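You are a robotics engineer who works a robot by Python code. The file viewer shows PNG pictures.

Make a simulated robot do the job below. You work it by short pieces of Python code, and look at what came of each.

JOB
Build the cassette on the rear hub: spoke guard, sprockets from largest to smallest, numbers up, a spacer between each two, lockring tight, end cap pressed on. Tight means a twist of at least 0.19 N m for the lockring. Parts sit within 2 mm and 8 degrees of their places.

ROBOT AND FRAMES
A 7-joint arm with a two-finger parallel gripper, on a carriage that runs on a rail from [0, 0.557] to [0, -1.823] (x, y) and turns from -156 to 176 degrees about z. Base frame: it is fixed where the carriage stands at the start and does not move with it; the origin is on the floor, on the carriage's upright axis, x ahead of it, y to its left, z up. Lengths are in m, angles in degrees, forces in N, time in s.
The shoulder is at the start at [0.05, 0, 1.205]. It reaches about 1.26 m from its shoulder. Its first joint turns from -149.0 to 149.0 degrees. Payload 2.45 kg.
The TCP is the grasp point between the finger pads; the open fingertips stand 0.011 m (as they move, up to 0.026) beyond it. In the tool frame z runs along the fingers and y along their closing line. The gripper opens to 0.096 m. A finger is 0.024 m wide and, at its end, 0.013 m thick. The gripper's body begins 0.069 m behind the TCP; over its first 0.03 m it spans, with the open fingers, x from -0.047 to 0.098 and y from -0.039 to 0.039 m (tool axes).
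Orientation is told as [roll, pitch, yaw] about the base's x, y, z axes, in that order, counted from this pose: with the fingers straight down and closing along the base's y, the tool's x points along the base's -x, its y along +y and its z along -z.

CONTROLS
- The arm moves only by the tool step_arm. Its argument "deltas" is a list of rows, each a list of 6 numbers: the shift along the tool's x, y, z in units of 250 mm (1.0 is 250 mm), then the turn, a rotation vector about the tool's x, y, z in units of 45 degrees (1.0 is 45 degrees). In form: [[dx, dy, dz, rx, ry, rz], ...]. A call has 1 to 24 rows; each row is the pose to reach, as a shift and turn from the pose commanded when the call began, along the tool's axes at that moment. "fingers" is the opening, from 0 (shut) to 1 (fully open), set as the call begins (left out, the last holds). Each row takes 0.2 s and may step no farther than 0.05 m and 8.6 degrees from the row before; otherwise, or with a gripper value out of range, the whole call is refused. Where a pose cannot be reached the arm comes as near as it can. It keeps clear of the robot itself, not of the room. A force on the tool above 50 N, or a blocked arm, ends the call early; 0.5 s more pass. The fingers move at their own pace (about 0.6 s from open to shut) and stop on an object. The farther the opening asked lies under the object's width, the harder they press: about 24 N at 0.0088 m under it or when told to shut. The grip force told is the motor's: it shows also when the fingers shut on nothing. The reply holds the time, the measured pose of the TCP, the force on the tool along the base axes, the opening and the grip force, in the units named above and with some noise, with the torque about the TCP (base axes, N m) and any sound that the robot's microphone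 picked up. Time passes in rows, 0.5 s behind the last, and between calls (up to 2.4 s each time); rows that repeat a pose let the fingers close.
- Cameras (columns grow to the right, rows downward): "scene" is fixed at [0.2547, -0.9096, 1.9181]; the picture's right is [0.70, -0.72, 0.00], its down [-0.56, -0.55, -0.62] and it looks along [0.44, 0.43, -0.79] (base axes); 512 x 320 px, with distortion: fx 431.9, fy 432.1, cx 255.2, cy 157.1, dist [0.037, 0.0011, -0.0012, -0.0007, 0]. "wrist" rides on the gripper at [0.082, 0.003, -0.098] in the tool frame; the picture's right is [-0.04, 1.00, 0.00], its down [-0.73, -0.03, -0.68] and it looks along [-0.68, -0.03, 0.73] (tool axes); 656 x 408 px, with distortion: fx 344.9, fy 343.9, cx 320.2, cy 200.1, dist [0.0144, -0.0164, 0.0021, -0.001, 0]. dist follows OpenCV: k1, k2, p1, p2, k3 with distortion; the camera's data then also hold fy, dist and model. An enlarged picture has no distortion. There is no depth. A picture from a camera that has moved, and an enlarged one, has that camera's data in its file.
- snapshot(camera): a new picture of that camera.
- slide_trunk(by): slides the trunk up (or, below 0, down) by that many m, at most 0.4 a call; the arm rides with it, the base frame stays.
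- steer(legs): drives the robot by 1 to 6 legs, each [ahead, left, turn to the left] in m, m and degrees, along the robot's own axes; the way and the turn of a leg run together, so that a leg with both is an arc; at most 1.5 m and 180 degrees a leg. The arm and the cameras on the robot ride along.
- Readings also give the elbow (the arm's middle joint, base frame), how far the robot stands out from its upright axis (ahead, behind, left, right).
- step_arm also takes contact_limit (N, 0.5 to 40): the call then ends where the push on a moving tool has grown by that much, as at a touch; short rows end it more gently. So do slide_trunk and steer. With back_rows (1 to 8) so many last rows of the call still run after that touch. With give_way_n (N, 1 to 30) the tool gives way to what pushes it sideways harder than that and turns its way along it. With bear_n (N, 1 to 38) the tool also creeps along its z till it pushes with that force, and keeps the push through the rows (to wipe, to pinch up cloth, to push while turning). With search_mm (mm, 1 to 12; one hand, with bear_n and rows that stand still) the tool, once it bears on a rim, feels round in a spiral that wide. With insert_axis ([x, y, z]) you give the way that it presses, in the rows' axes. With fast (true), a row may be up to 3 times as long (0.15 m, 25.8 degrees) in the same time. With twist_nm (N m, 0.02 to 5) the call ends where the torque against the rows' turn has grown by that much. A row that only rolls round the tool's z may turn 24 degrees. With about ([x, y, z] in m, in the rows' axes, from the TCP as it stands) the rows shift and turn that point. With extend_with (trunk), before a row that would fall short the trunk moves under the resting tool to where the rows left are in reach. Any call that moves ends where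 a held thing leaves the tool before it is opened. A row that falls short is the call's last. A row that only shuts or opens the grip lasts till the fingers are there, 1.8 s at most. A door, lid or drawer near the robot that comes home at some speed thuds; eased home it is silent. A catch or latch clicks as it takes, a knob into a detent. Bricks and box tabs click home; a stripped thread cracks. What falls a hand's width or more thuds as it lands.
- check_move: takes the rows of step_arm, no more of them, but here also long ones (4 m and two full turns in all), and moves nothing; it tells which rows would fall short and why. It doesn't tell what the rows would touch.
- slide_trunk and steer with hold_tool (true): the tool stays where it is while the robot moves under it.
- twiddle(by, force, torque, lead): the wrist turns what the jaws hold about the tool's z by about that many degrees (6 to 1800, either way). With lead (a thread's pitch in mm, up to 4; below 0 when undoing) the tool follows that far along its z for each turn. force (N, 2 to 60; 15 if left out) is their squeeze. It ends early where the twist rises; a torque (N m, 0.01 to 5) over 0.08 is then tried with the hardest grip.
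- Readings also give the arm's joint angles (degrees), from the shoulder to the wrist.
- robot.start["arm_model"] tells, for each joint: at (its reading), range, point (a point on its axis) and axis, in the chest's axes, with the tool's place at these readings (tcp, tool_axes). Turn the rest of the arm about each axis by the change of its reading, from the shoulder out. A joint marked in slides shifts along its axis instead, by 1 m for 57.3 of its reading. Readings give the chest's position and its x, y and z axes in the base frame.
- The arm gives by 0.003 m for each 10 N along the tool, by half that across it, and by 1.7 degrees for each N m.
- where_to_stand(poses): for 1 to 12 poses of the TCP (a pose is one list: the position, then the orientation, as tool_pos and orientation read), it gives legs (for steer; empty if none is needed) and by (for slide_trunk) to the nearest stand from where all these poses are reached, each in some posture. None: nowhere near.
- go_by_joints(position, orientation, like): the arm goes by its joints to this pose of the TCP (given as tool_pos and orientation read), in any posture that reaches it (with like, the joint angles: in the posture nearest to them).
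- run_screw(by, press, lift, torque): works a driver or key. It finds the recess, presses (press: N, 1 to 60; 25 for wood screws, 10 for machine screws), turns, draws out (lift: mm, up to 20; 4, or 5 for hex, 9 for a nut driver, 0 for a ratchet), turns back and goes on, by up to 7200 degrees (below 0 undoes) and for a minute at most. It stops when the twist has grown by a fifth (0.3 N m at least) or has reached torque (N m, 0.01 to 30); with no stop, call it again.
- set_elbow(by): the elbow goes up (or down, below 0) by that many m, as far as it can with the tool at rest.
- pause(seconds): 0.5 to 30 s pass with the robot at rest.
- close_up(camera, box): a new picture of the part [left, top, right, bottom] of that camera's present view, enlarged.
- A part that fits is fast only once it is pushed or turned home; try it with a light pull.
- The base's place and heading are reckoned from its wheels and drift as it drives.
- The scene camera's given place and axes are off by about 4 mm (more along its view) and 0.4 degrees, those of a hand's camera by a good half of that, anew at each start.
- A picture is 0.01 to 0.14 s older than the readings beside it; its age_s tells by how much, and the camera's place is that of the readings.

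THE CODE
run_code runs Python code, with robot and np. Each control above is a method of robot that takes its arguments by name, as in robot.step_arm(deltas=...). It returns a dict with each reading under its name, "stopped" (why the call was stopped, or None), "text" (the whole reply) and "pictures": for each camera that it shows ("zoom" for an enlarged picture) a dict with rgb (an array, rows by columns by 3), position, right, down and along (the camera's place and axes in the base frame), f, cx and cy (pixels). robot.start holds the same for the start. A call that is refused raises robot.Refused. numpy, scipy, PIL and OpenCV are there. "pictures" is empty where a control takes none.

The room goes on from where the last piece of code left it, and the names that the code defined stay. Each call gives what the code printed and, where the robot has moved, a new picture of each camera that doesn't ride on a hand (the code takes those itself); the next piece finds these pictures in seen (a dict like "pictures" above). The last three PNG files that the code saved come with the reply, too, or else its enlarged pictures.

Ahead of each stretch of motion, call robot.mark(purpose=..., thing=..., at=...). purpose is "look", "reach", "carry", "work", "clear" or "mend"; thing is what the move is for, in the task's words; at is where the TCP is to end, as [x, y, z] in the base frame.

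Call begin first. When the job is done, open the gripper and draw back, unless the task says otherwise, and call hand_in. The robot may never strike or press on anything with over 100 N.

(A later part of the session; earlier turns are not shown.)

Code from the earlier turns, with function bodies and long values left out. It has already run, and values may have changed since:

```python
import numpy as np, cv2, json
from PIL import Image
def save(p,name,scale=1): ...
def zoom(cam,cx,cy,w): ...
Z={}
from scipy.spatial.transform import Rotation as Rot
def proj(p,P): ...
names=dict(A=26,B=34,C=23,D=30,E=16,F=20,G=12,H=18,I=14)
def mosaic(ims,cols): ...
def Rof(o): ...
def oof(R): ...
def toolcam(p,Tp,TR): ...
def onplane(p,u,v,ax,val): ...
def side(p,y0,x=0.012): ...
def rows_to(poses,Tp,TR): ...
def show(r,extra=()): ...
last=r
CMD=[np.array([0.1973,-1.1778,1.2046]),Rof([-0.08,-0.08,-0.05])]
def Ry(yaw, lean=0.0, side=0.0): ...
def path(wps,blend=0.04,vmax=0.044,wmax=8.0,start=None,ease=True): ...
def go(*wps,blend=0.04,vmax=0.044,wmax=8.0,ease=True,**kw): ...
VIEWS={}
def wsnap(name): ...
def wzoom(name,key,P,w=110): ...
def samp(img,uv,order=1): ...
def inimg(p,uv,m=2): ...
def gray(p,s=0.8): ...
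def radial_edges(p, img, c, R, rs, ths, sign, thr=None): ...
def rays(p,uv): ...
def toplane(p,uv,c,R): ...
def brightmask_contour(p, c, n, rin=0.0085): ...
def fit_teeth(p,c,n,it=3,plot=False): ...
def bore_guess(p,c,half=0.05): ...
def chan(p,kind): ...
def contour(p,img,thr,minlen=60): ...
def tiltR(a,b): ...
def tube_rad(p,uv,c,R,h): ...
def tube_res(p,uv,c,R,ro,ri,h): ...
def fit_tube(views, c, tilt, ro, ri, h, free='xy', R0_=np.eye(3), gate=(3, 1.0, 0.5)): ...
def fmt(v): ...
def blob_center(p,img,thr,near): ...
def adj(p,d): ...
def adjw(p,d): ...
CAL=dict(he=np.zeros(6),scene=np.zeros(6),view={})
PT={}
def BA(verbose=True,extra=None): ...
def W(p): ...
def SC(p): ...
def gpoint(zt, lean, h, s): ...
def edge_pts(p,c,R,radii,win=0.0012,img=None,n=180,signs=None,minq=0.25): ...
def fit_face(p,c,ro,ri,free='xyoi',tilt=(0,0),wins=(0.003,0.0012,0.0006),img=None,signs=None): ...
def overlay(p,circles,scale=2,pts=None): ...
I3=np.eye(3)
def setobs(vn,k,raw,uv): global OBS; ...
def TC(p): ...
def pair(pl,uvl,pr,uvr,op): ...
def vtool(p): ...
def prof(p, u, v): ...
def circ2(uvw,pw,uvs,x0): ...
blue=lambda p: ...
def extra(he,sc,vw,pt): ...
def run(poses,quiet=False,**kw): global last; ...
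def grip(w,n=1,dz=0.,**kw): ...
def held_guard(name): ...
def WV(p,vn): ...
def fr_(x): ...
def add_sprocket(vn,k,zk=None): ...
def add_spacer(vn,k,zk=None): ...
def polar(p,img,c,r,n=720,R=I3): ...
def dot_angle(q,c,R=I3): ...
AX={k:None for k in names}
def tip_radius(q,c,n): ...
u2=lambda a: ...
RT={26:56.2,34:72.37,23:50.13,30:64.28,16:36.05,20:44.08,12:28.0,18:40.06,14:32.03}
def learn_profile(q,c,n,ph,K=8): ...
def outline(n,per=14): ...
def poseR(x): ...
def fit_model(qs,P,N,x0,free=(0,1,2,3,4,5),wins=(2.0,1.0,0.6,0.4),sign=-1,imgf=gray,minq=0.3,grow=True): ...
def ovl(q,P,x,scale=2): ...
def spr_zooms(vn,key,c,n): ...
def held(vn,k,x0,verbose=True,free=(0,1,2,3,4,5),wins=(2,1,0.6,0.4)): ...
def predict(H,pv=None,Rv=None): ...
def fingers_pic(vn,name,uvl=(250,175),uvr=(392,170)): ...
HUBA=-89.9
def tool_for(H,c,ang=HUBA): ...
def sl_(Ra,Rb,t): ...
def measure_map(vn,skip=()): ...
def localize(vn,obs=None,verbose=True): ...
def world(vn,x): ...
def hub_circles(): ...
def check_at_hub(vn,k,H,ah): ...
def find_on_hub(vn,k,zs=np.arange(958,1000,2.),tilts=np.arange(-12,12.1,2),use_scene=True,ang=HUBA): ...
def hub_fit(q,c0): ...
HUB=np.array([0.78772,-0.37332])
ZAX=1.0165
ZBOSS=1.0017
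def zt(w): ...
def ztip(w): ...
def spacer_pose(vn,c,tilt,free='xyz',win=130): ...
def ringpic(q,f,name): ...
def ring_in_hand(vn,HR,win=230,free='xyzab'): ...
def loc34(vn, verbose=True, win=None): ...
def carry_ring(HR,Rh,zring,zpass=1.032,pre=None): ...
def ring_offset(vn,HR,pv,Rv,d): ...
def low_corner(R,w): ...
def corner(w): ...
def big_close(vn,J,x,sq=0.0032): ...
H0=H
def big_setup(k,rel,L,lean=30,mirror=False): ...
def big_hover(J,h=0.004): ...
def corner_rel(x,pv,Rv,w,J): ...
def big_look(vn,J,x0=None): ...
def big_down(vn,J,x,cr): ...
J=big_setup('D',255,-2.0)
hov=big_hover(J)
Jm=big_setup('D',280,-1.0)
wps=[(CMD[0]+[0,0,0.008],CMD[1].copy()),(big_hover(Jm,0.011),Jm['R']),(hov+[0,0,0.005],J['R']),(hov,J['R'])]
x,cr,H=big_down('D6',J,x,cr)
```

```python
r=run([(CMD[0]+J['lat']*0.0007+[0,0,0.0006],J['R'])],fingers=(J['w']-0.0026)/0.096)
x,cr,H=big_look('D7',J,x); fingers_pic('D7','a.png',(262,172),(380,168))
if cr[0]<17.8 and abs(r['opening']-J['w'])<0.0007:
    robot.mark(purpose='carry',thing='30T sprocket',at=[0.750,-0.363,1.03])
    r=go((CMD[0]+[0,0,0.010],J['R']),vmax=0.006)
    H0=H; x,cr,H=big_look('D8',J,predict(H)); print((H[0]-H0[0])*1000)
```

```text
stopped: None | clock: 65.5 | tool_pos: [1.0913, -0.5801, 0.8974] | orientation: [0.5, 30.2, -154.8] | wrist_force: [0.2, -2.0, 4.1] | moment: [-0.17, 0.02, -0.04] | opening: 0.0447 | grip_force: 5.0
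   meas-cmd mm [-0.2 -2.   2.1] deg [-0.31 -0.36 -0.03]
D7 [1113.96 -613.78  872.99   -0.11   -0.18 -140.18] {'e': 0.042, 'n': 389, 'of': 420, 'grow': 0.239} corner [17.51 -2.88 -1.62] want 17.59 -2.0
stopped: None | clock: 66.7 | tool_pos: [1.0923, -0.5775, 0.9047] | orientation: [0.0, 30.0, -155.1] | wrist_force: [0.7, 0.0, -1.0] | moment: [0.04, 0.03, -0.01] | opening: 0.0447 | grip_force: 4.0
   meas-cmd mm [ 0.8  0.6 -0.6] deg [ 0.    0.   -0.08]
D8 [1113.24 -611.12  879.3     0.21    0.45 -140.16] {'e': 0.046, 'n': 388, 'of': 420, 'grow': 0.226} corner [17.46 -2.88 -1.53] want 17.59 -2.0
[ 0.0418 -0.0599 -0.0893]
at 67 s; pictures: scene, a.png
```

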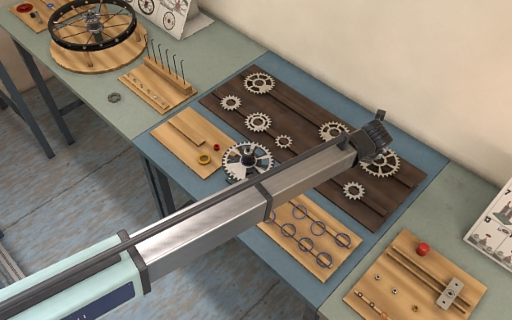

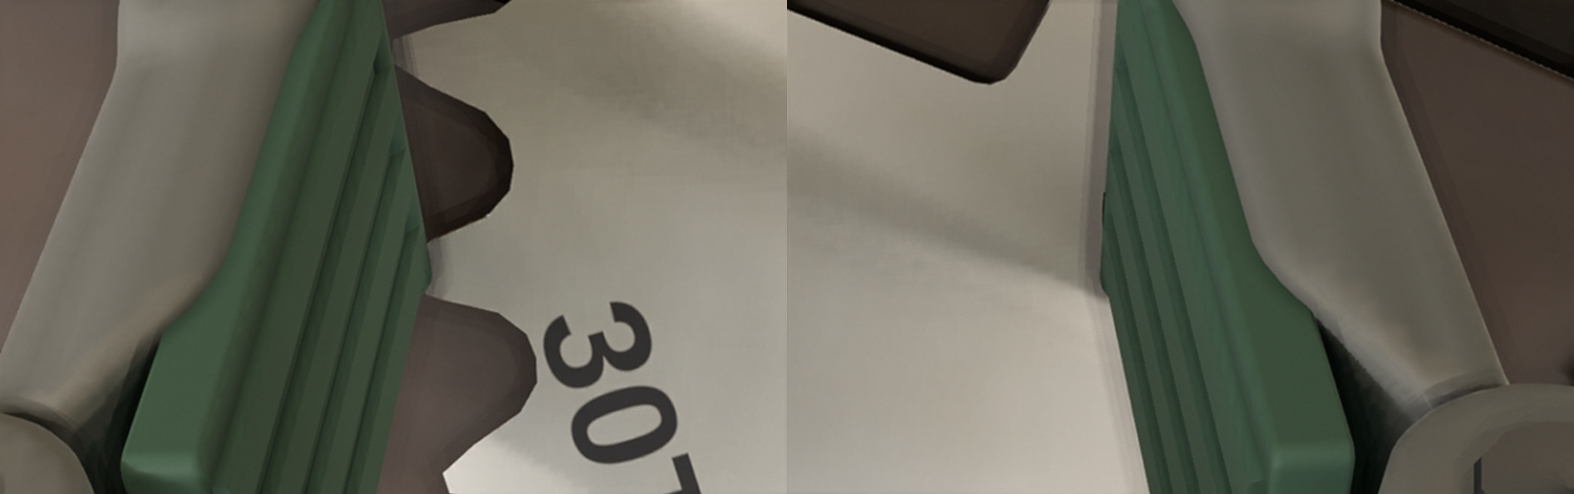

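```python
H0=H; x,cr,H=big_look('D9',J,predict(H)); print('creep',(H[0]-H0[0])*1000,Rot.from_matrix(H[1]@H0[1].T).as_rotvec(degrees=True))
def big_carry(J,H):
    tp,Rh=tool_for(H,np.r_[HUB,ZAX+0.0065]); c0=CMD[0].copy(); Rp=CMD[1].copy(); print(tp,oof(Rh))
    robot.mark(purpose='carry',thing=f"{J['n']}T sprocket",at=tp.tolist())
    wps=[(c0+np.r_[0.07*(tp-c0)[:2],0.10],sl_(Rp,Rh,0.15)),(np.r_[0.6*tp[:2]+0.4*c0[:2],tp[2]+0.025],sl_(Rp,Rh,0.7)),(tp+[0,0,0.018],Rh),(tp,Rh)]
    t=robot.check_move(deltas=rows_to(wps,*CMD))['text']; print(t)
    r=go(*wps,blend=[0.06,0.06,0.018],vmax=0.032,wmax=6); return Rh
def check_at_hub(vn,J,H):
    k=J['k']; ah=J['al']+HUBA-AX[k]; lat=u2(ah-90*J['s'])
    x,H2,pv,Rv=held(vn,k,predict(H),wins=(3,2,1,0.6,0.4)); localize(vn); xw=world(vn,x); o=xw[:2]-HUB*1000
    Z['t']=zoom('scene',255,152,86); ps=SC(Z['t']); P,N=outline(names[k]); xs,i=fit_model([ps],P,N,xw,free=(0,1,5)); os_=xs[:2]-HUB*1000
    print('  held',xw.round(2),'offset',o.round(2),'scene',os_.round(2),i['e'],i['n'],i['of'])
    if i['e']<0.13 and i['n']>0.3*i['of'] and np.hypot(*(os_-o))<1.2: o=(o+os_)/2
    print('  radial',round(o@u2(ah)[:2],2),'lateral',round(o@lat[:2],2)); return xw,o,H2
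def hub_overlay(vn,name):
    z=wzoom(vn,'axle',np.r_[HUB,1.0],110); q=WV(z,vn)
    Image.fromarray(overlay(q,[(np.r_[HUB,ZBOSS-0.0018],I3,0.0124),(np.r_[HUB,ZAX-0.002],I3,0.0049)],2,proj(q,np.array([np.r_[HUB,0.994]+0.0157*u2(a) for a in 90.2+40*np.arange(9)])))).save(name)
if np.abs(H[0]-H0[0]).max()<0.0003:
    Rh=big_carry(J,H); xw,o,H=check_at_hub('D10',J,H); save(VIEWS['D10'],'a.png',2); hub_overlay('D10','b.png')
```

```text
D9 [1113.26 -611.15  879.28    0.2     0.47 -140.16] {'e': 0.047, 'n': 387, 'of': 420, 'grow': 0.231} corner [17.49 -2.89 -1.51] want 17.59 -2.0
creep [-0.0068  0.0275  0.0214] [ 0.0022 -0.0269  0.0024]
[ 0.7477 -0.3681  1.0478] [   0.4454   30.461  -104.6441]
every row is in reach
stopped: None | clock: 70.6 | tool_pos: [0.7487, -0.3662, 1.0472] | orientation: [0.7, 30.2, -104.9] | wrist_force: [0.0, -0.1, -0.5] | moment: [-0.01, 0.01, 0.02] | opening: 0.0447 | grip_force: 4.0
   meas-cmd mm [ 1.   1.9 -0.6] deg [-0.31 -0.15 -0.38]
D10 view-cmd [ 0.41  1.58 -0.69] pose [ 788.12 -372.13 1022.38   -0.26   -0.16  -90.28] {'e': 0.052, 'n': 355, 'of': 420, 'grow': 0.199} tool [-8.24 39.81 24.29]
D10 loc [ 0.07  0.39  0.12 -0.02 -0.01  0.04] ['G', 'H', 'I', 'f4'] max res mm 0.05
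  held [ 788.22 -371.76 1022.51   -0.28   -0.17  -90.24] offset [0.5  1.56] scene [0.98 1.8 ] 0.059 148 420
  radial -0.28 lateral 1.81
at 71 s; pictures: scene, a.png, b.png
```

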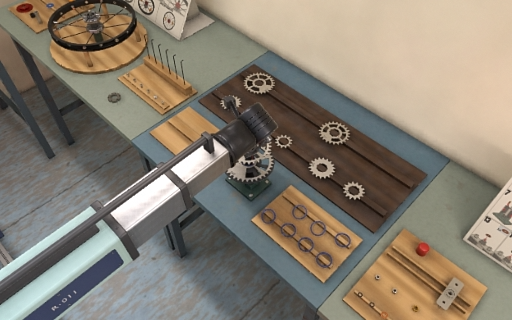

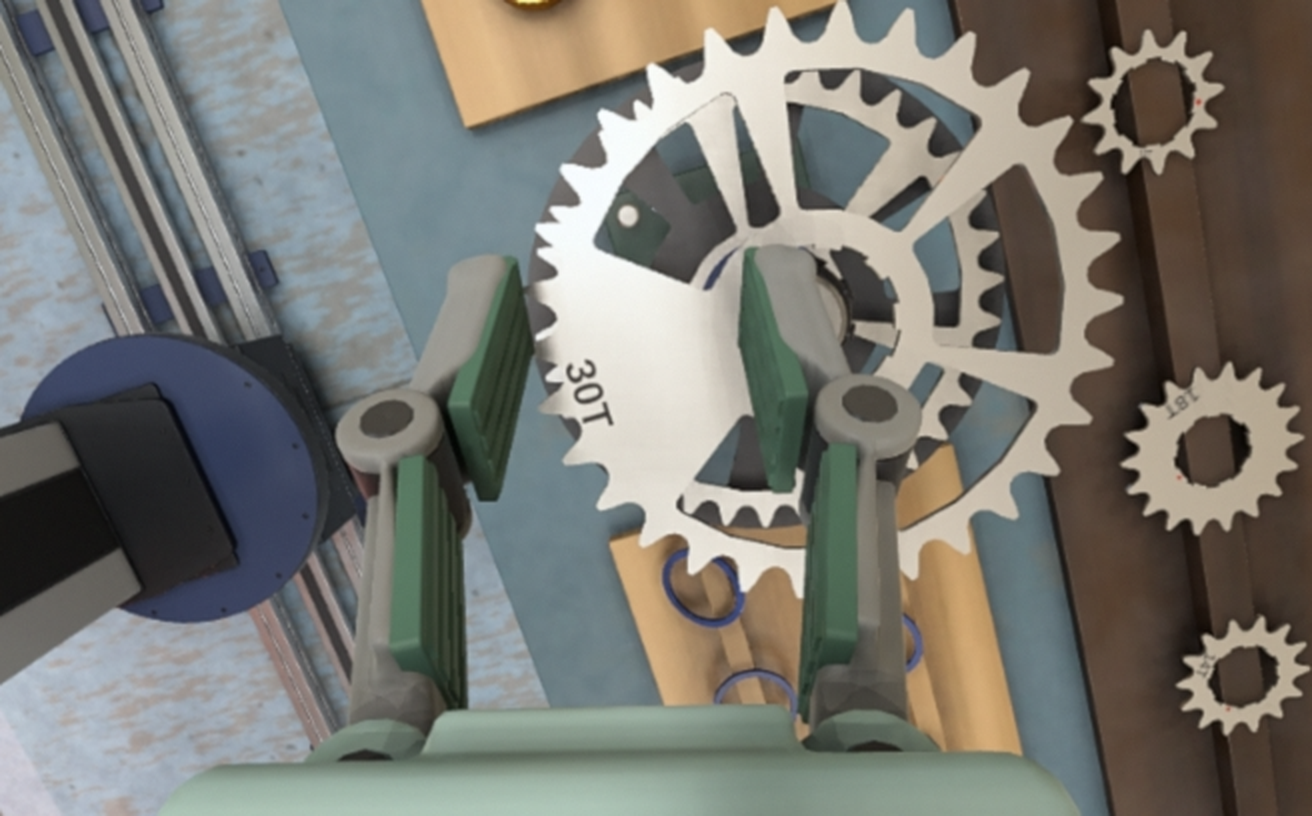

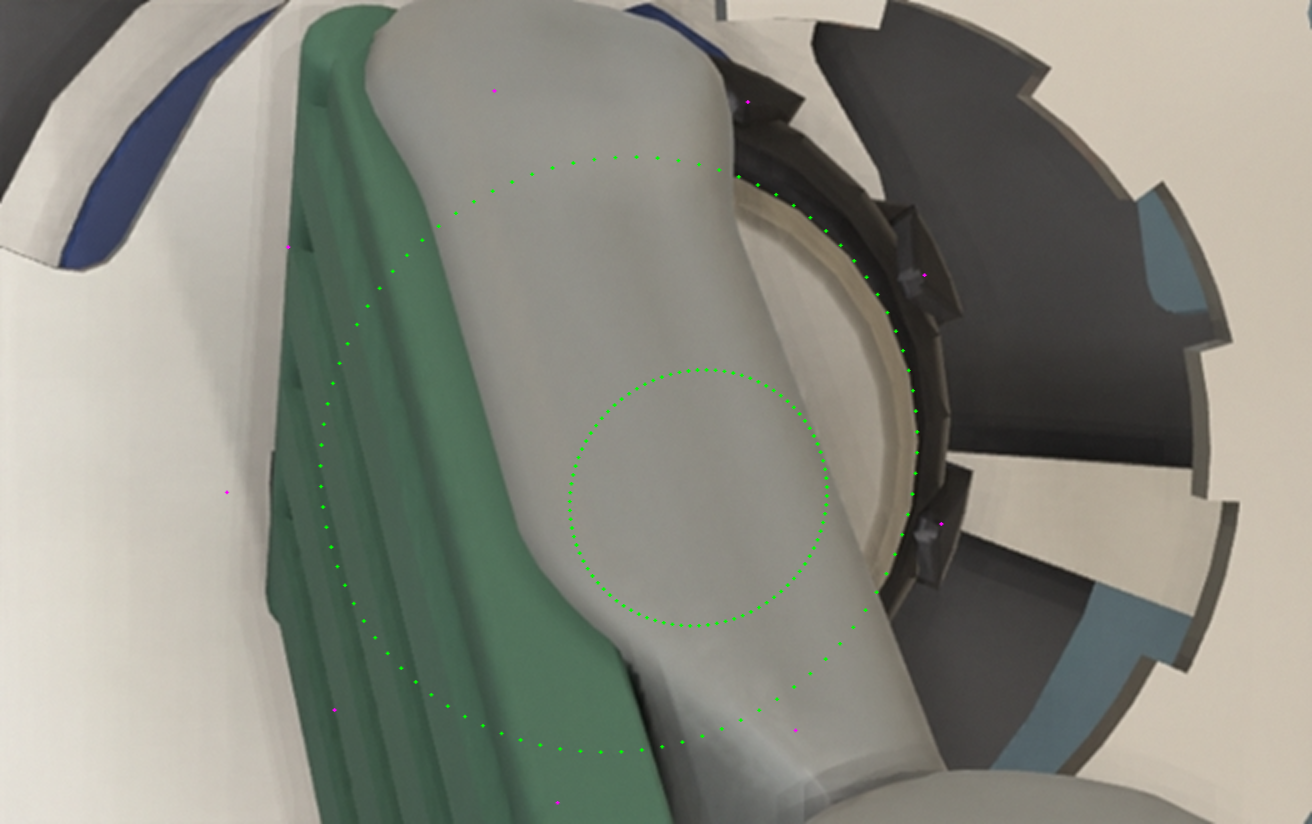

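```python
xw,o,H=check_at_hub('D11',J,H)
ah=J['al']+HUBA-AX['D']; sh=np.r_[u2(ah)[:2]*0.75-o,0]/1000
lat=u2(ah-90*J['s']); sh=sh-0.25*(sh@lat)*lat
dz=(ZBOSS+0.0018+0.0012)-xw[2]/1000; c0=CMD[0].copy(); print(sh*1000,dz)
r=go((c0+sh+[0,0,-0.002],Rh),(c0+sh+[0,0,dz],Rh),blend=0.001,vmax=0.004,ease=False,contact_limit=3)
xw,o,H=check_at_hub('D12',J,H); hub_overlay('D12','b.png')
```

```text
D11 view-cmd [ 0.41  1.58 -0.69] pose [ 788.13 -372.14 1022.44   -0.26   -0.13  -90.28] {'e': 0.05, 'n': 356, 'of': 420, 'grow': 0.193} tool [-8.22 39.82 24.23]
D11 loc [ 0.06  0.39  0.12 -0.02 -0.01  0.04] ['G', 'H', 'I', 'f4'] max res mm 0.05
  held [ 788.23 -371.78 1022.57   -0.28   -0.14  -90.23] offset [0.51 1.54] scene [0.93 1.77] 0.054 147 420
  radial -0.27 lateral 1.79
[-1.3314 -1.0325  0.    ] -0.017874108345881323
stopped: None | clock: 72.1 | tool_pos: [0.7473, -0.3698, 1.03] | orientation: [0.6, 30.1, -104.9] | wrist_force: [0.0, -0.2, 0.2] | moment: [0.02, 0.06, -0.02] | opening: 0.0447 | grip_force: 4.5
   meas-cmd mm [ 0.9 -0.7  0.1] deg [-0.38 -0.04 -0.33]
D12 view-cmd [ 1.46  0.11 -0.06] pose [ 787.81 -374.65 1005.05   -0.36    0.04  -90.22] {'e': 0.05, 'n': 329, 'of': 420, 'grow': 0.207} tool [-8.25 39.85 24.28]
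D12 loc [-0.24  0.59  0.35  0.02 -0.01 -0.03] ['G', 'H', 'f4'] max res mm 0.05
  held [ 787.59 -374.03 1005.4    -0.34    0.02  -90.25] offset [-0.13 -0.71] scene [-0.15 -0.74] 0.092 148 420
  radial -0.05 lateral -0.73
at 72 s; pictures: scene, b.png
```

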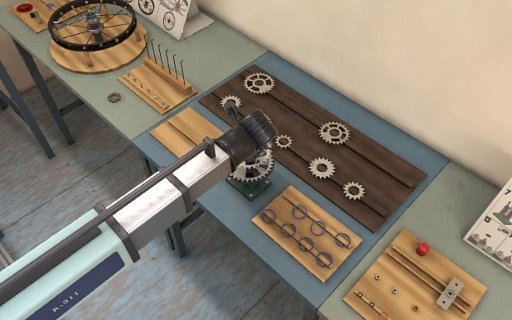

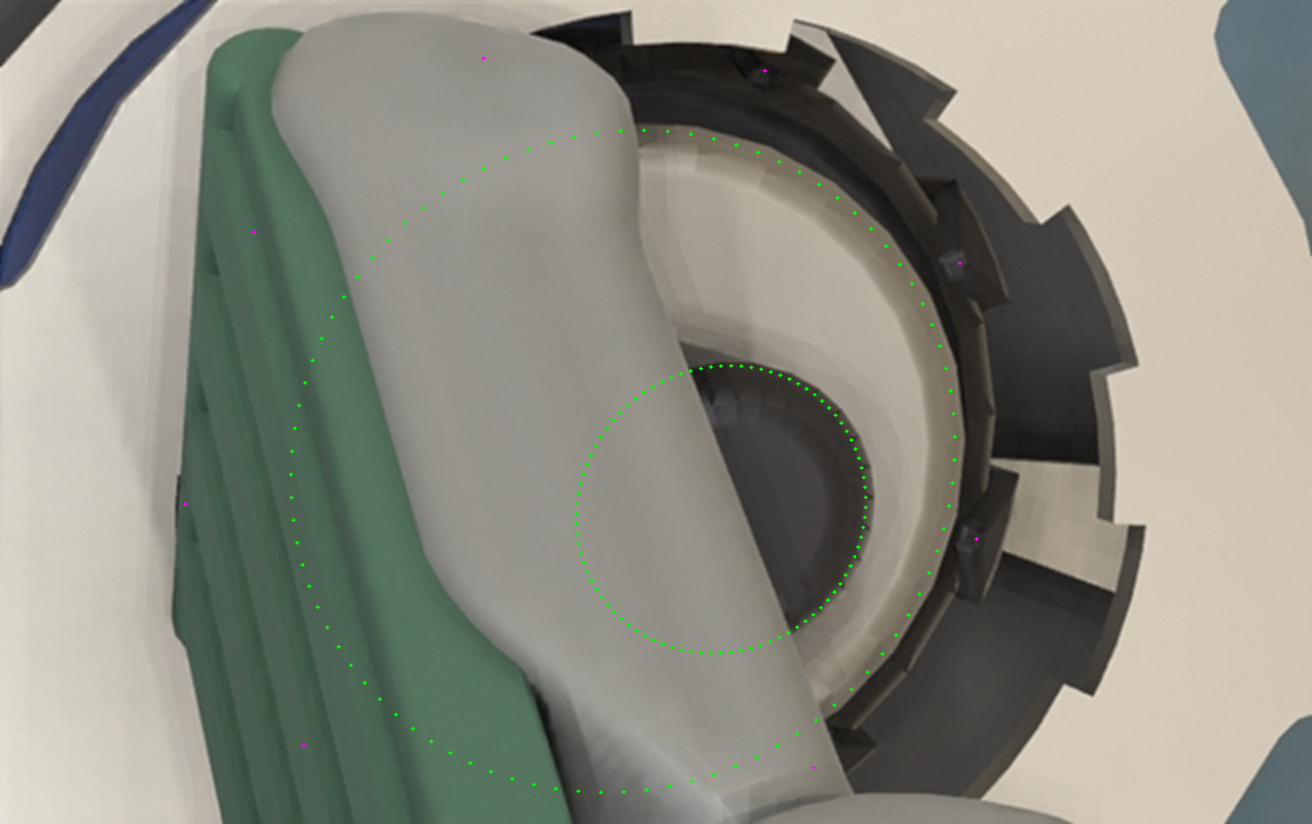

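```python
r=run([(CMD[0]+lat*0.0009+[0,0,-0.0012],Rh)]*1)
xw,o,H=check_at_hub('D13',J,H); hub_overlay('D13','c.png')
def big_release(J,vn):
    robot.mark(purpose='clear',thing=f"{J['n']}T sprocket",at=CMD[0].tolist())
    r=grip(last['opening']+0.0034)
    p=wsnap(vn); save(p,'a.png',2); Z['t']=zoom('scene',252,160,86); save(Z['t'],'b.png',2)
if np.hypot(*o)<0.45: big_release(J,'D14')
```

```text
stopped: None | clock: 72.5 | tool_pos: [0.7489, -0.3681, 1.0271] | orientation: [0.6, 30.1, -104.9] | wrist_force: [-0.6, -0.4, -0.4] | moment: [-0.05, 0.0, -0.01] | opening: 0.0447 | grip_force: 4.9
   meas-cmd mm [ 2.3  0.2 -1.6] deg [-0.38 -0.04 -0.33]
D13 view-cmd [ 1.9  -0.11 -0.28] pose [ 788.49 -374.05 1003.7    -0.36    0.03  -90.28] {'e': 0.05, 'n': 331, 'of': 420, 'grow': 0.198} tool [-8.25 39.84 24.24]
D13 loc [-0.6   0.21 -0.07 -0.01  0.01 -0.  ] ['G', 'H', 'f4'] max res mm 0.05
  held [ 787.86 -373.86 1003.63   -0.36    0.04  -90.28] offset [ 0.14 -0.54] scene [ 0.01 -0.64] 0.088 149 420
  radial -0.22 lateral -0.55
at 73 s; pictures: scene, c.png
```

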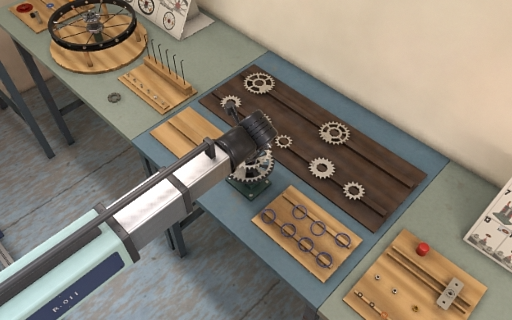

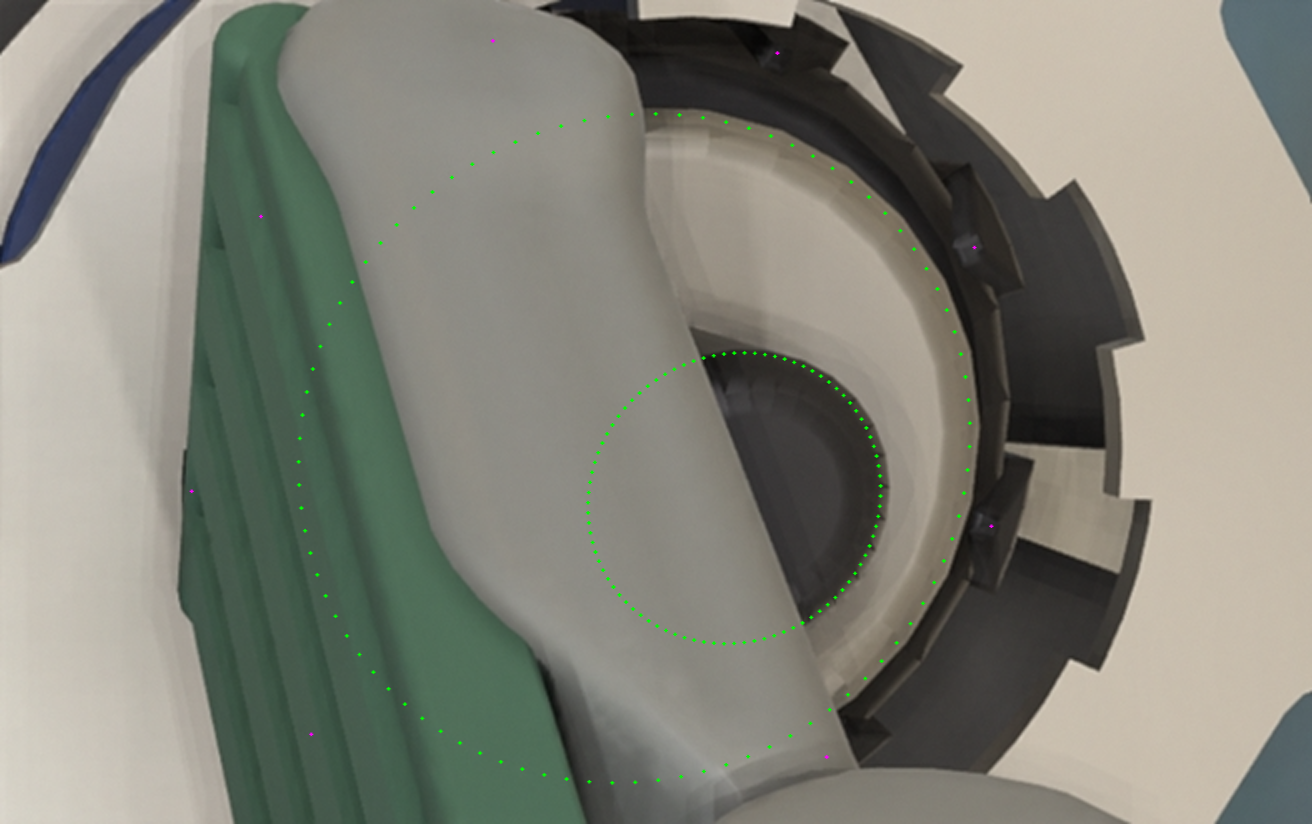

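```python
r=run([(CMD[0]+lat*0.0006+u2(ah)*0.0001+[0,0,0.0001],Rh)])
xw,o,H=check_at_hub('D14',J,H)
if np.hypot(*o)<0.5: big_release(J,'D15')
else: hub_overlay('D14','c.png')
```

```text
stopped: None | clock: 72.8 | tool_pos: [0.7489, -0.368, 1.0271] | orientation: [0.7, 30.1, -104.9] | wrist_force: [-0.8, -0.7, 0.4] | moment: [-0.02, -0.01, 0.02] | opening: 0.0447 | grip_force: 4.6
   meas-cmd mm [ 2.2 -0.3 -1.7] deg [-0.41 -0.12 -0.38]
D14 view-cmd [ 1.81 -0.62 -0.36] pose [ 788.43 -374.01 1003.71   -0.37   -0.05  -90.32] {'e': 0.049, 'n': 333, 'of': 420, 'grow': 0.2} tool [-8.27 39.81 24.26]
D14 loc [-0.51  0.23 -0.07 -0.    0.01  0.01] ['G', 'H', 'f4'] max res mm 0.04
  held [ 787.89 -373.79 1003.63   -0.38   -0.04  -90.31] offset [ 0.17 -0.47] scene [ 0.04 -0.51] 0.071 153 420
  radial -0.23 lateral -0.44
stopped: None | clock: 73.6 | tool_pos: [0.747, -0.3669, 1.028] | orientation: [0.3, 30.4, -104.8] | wrist_force: [-2.0, 0.4, -0.6] | moment: [0.01, 0.09, 0.01] | opening: 0.0481 | grip_force: 0.1
   meas-cmd mm [ 0.3  0.8 -0.8] deg [-0.03  0.14 -0.08]
   TEXT ['mean force: [-1.15, 0.07, -0.18]']
at 74 s; pictures: scene, a.png, b.png
```

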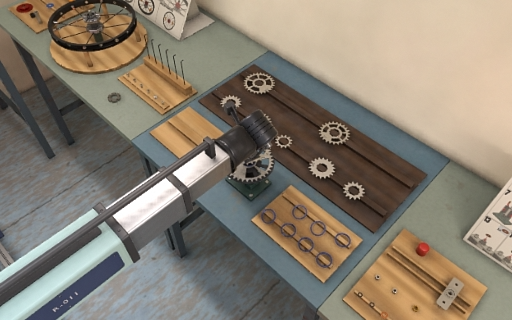

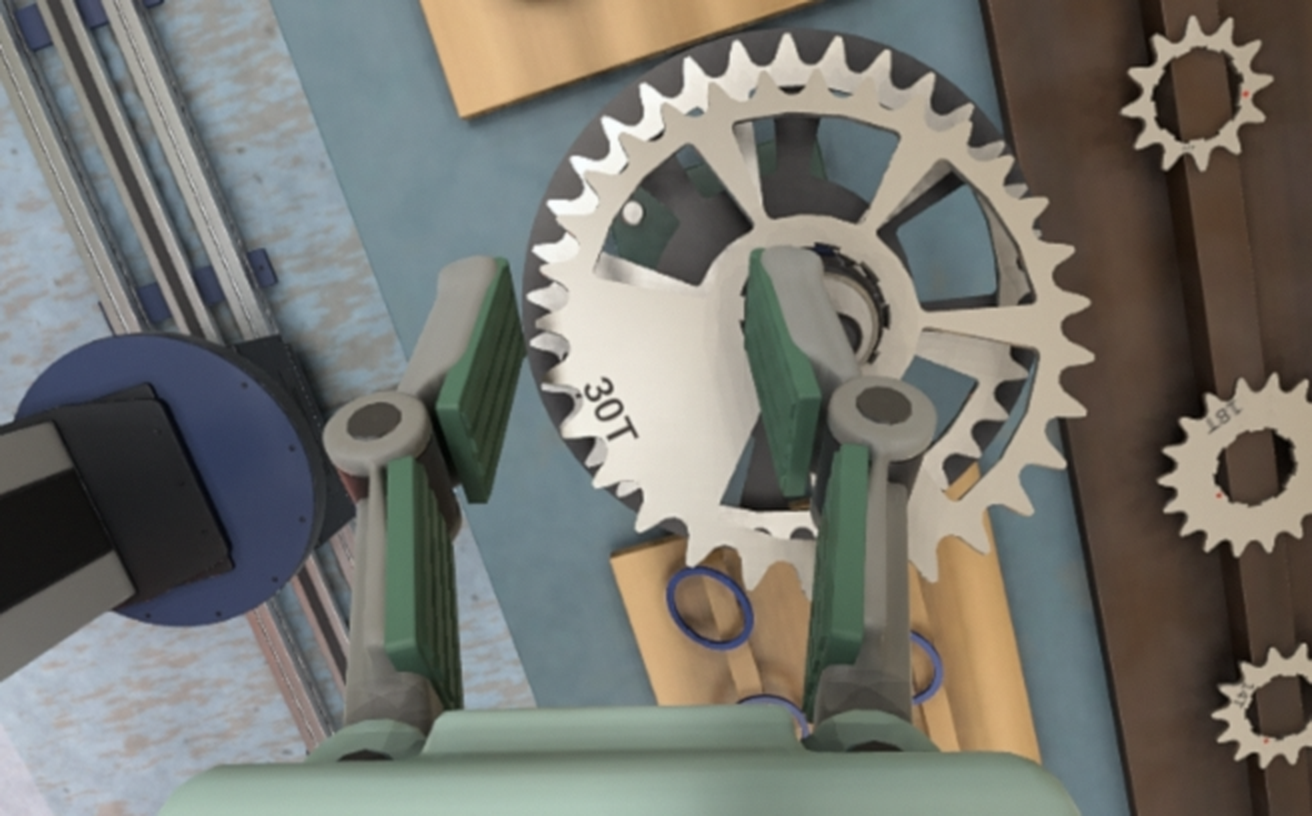

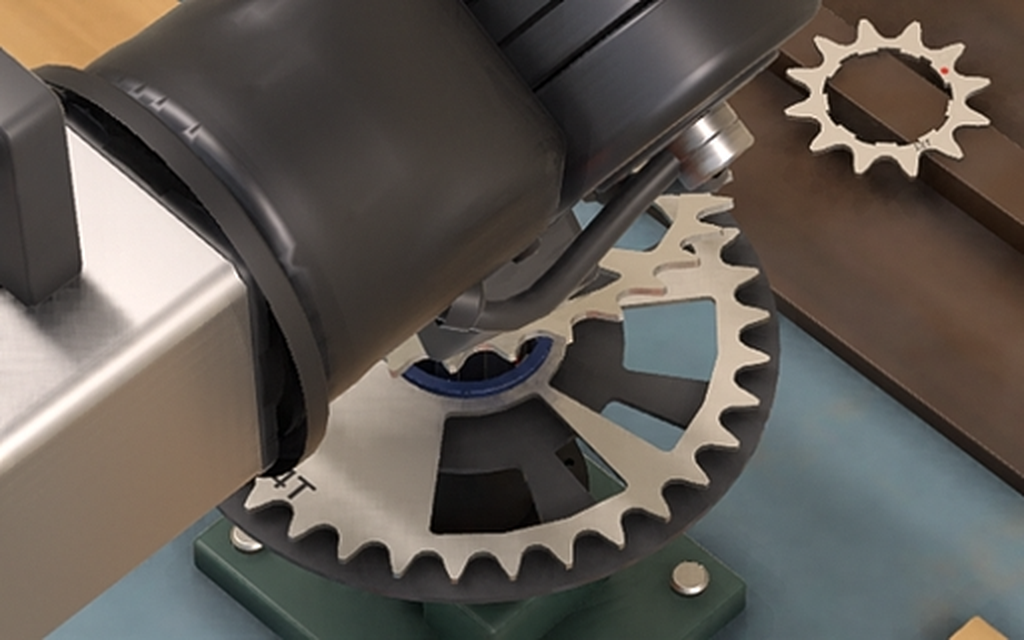

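```python
localize('D15'); x,qs,P=find_on_hub('D15','D',zs=np.arange(986,1001,1.5),tilts=np.arange(-24,24.1,2),use_scene=False)
nz=poseR(x)[:,2]; tilt=np.degrees(np.arccos(nz[2])); hi=np.degrees(np.arctan2(-nz[1],-nz[0])); print('tilt',tilt,'high side',hi,'offset',x[:2]-HUB*1000)
Image.fromarray(ovl(qs[0],P,x)).save('a.png'); z=wzoom('D15','axle',np.r_[HUB,0.995],120); save(z,'b.png',2)
pv,Rv=vtool(VIEWS['D15']); pv=pv+CAL['view']['D15'][:3]/1000
for s in (1,-1): print((pv+Rv@(corner(0.0481)+[0,s*0.024,0.0009])-np.r_[HUB,0])*1000)
```

```text
D15 loc [ 0.63  0.09  0.07 -0.   -0.02  0.03] ['G', 'H', 'f4'] max res mm 0.03
on hub [ 788.57 -370.26  992.54  -22.47    8.45  -92.38] {'e': 0.066, 'n': 276, 'of': 420, 'grow': 0.202} (np.float64(14.876584482799611), np.float64(989.0), np.float64(-20.0), np.float64(2.0))
tilt 24.00868257131548 high side -110.61795466017202 offset [0.8493 3.0566]
[ -16.9982    3.0146 1001.4114]
[ -63.3849   15.3532 1001.2308]
at 74 s; pictures: a.png, b.png
```

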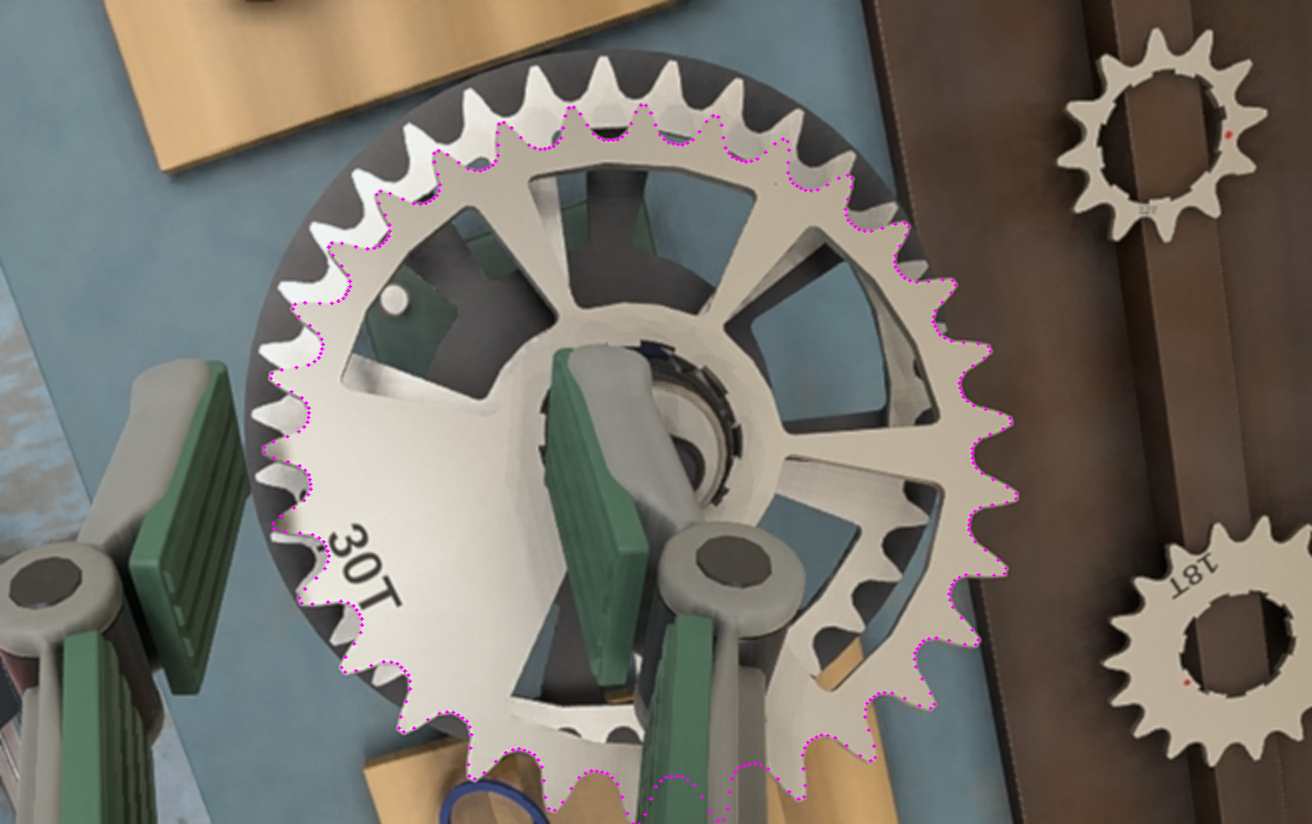

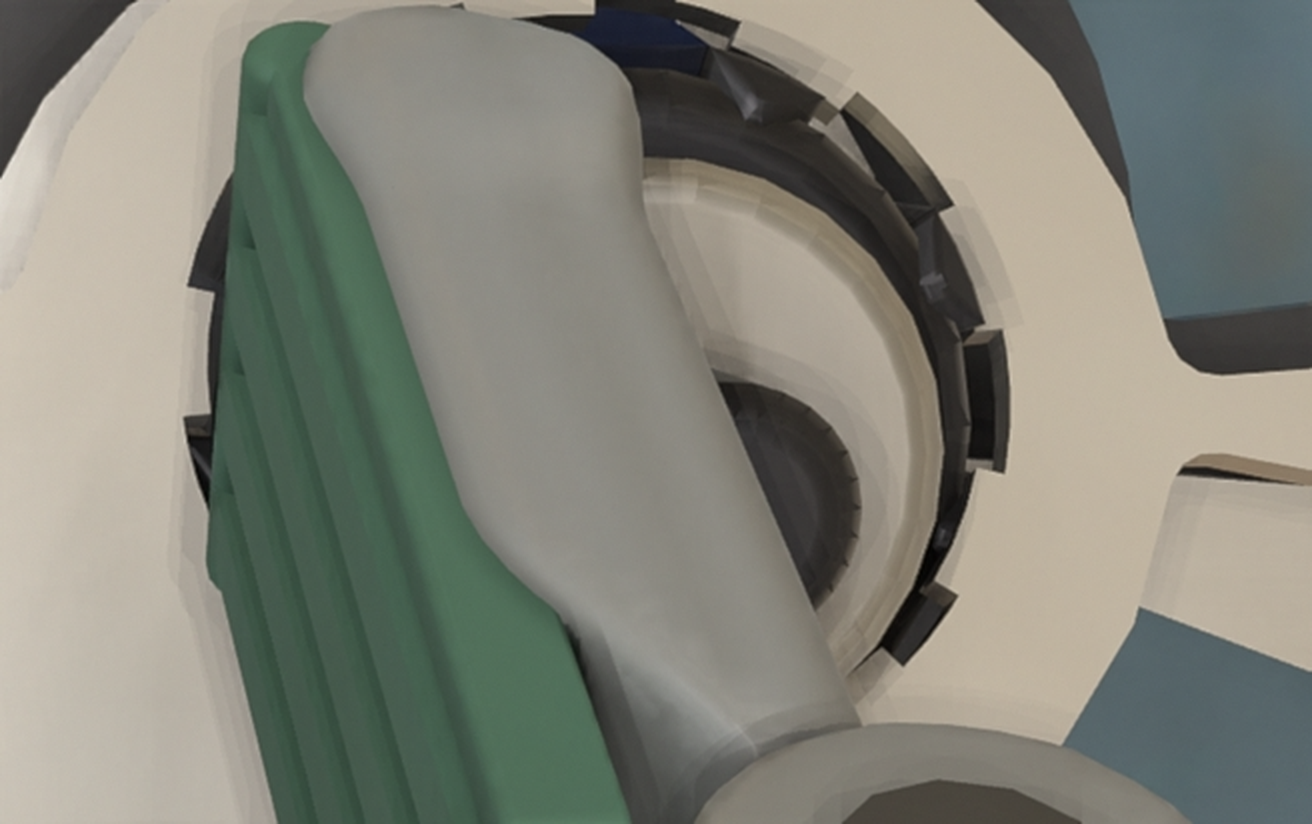

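```python
h=u2(hi); c0=CMD[0].copy(); tip0=pv+Rv@(corner(0.0481)+[0,0.024,0.0009]); s0=(tip0[:2]-HUB)@h[:2]
def at(s,z): return c0+h*(s/1000-s0)+u2(ah)*0.0015+[0,0,z/1000-tip0[2]]
robot.mark(purpose='mend',thing='30T sprocket',at=at(27.5,992).tolist())
r=go((at(7,1007),Rh),(at(20.5,1007),Rh),(at(21,1004.5),Rh),blend=0.003,vmax=0.012,quiet=True)
r=go((at(27.2,996),Rh),(at(27.7,992),Rh),blend=0.001,vmax=0.002,ease=False,contact_limit=6)
p=wsnap('D16'); save(p,'a.png',2); Z['t']=zoom('scene',252,160,86); save(Z['t'],'b.png',2)
```

```text
stopped: None | clock: 76.8 | tool_pos: [0.737, -0.39, 1.0182] | orientation: [0.3, 30.3, -104.7] | wrist_force: [-0.4, 1.0, 1.0] | moment: [0.0, 0.02, 0.05] | opening: 0.0484 | grip_force: 0.1
   meas-cmd mm [ 0.4  0.2 -1.2] deg [-0.12  0.16  0.02]
at 77 s; pictures: scene, a.png, b.png
```

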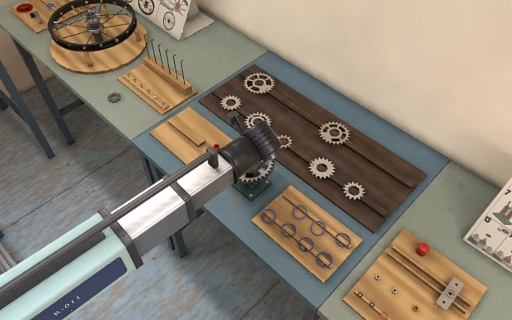

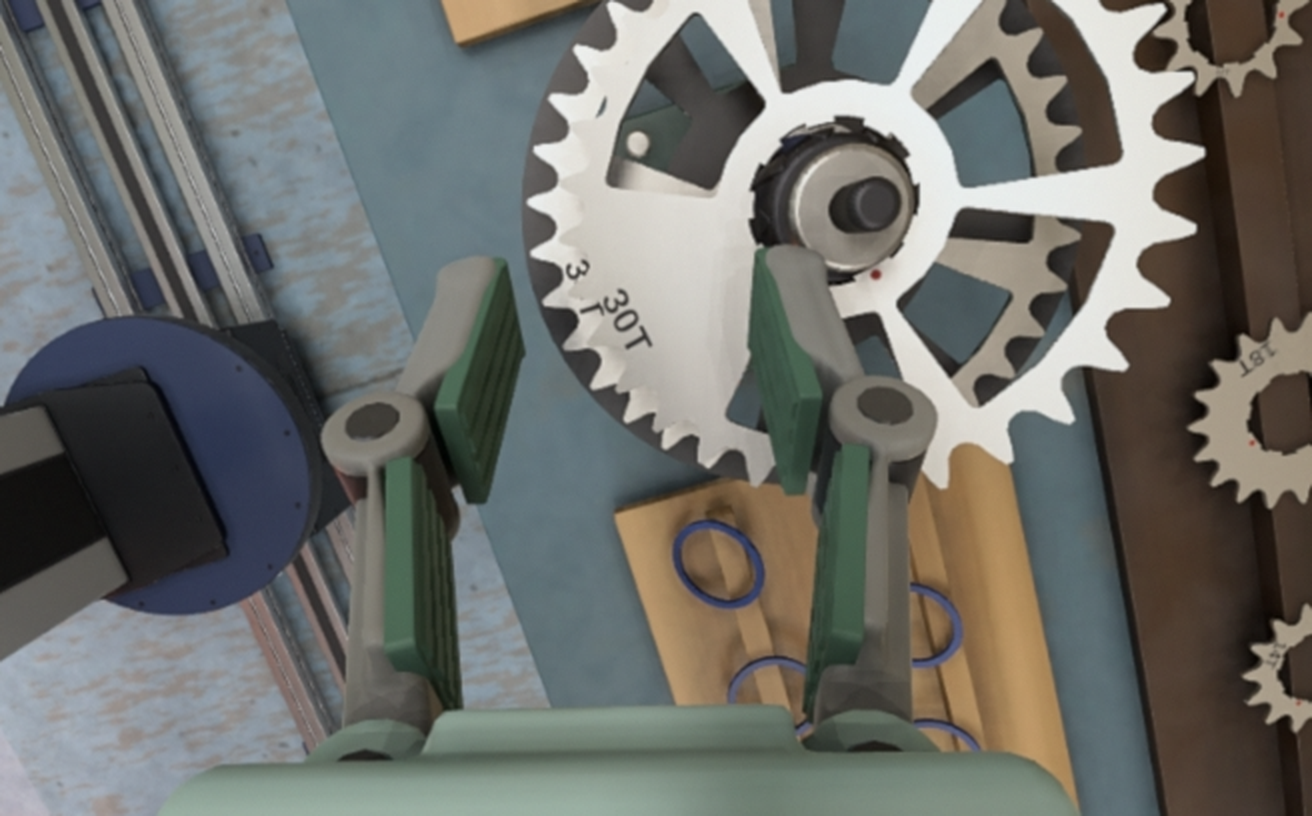

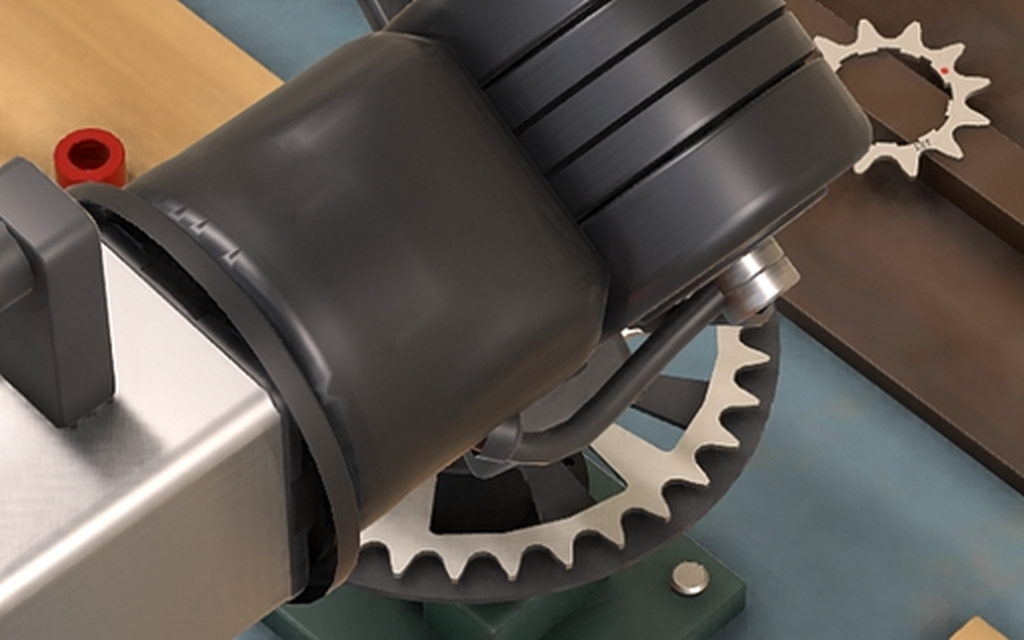

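```python
def find_free(vn,k,zs,tilts,offs=(-3,0,3),angs=(HUBA,),raw=None):
    n=names[k]; P,N=outline(n); raw=raw or wzoom(vn,k+'w',(410,190),520); q=WV(raw,vn); g=gray(q,1.2); best=[]
    P2,N2=P[::3],N[::3]
    for ang in angs:
      for a in tilts:
        for b in tilts:
            R=poseR([0,0,0,a,b,ang]); X0=P2@R.T; Nn=N2@R.T*0.001
            C=np.array([[HUB[0]+dx/1000,HUB[1]+dy/1000,z/1000] for z in zs for dx in offs for dy in offs])
            X=(C[:,None]+X0[None]); u1=proj(q,(X-Nn).reshape(-1,3)); u2_=proj(q,(X+Nn).reshape(-1,3))
            s=(np.clip(samp(g,u1)-samp(g,u2_),-30,30)*inimg(q,u1)).reshape(len(C),-1).mean(1); j=s.argmax(); best.append((s[j],*C[j]*1000,a,b,ang))
    best.sort(reverse=True); res=[]
    for bb in best[:6]:
        x,i=fit_model([q],P,N,bb[1:],wins=(2.5,2,1.5,1,0.6,0.4),sign=0); res.append((i['e']/i['n'],x,i))
    res.sort(key=lambda t:t[0]); _,x,i=res[0]
    nz=poseR(x)[:,2]; tilt=np.degrees(np.arccos(nz[2])); hi=np.degrees(np.arctan2(-nz[1],-nz[0]))
    print('pose',x.round(2),i,'tilt',round(tilt,1),'high side',round(hi,1),'offset',(x[:2]-HUB*1000).round(2)); return x,q,P,tilt,hi
localize('D16'); x,q,P,tilt,hi=find_free('D16','D',np.arange(990,1001,2.),np.arange(-24,24.1,3),offs=(-3,-1.5,0,1.5,3),angs=(-94,-90,-86))
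Image.fromarray(ovl(q,P,x)).save('a.png'); z=wzoom('D16','axle',np.r_[HUB,0.997],150); save(z,'b.png',2)
pv,Rv=vtool(VIEWS['D16']); pv=pv+CAL['view']['D16'][:3]/1000
for s in (1,-1): print((pv+Rv@(corner(0.0484)+[0,s*0.024,0.0009])-np.r_[HUB,0])*1000)
```

```text
D16 loc [-0.07  0.3  -0.17  0.01  0.01  0.02] ['H', 'f4'] max res mm 0.03
pose [ 785.26 -370.47  994.3    -9.99  -16.84  -89.3 ] {'e': 0.051, 'n': 157, 'of': 420, 'grow': 0.235} tilt 19.6 high side -30.7 offset [-2.46  2.85]
[-26.6955 -20.3592 992.7695]
[-73.0671  -7.9661 992.4774]
at 77 s; pictures: a.png, b.png
```

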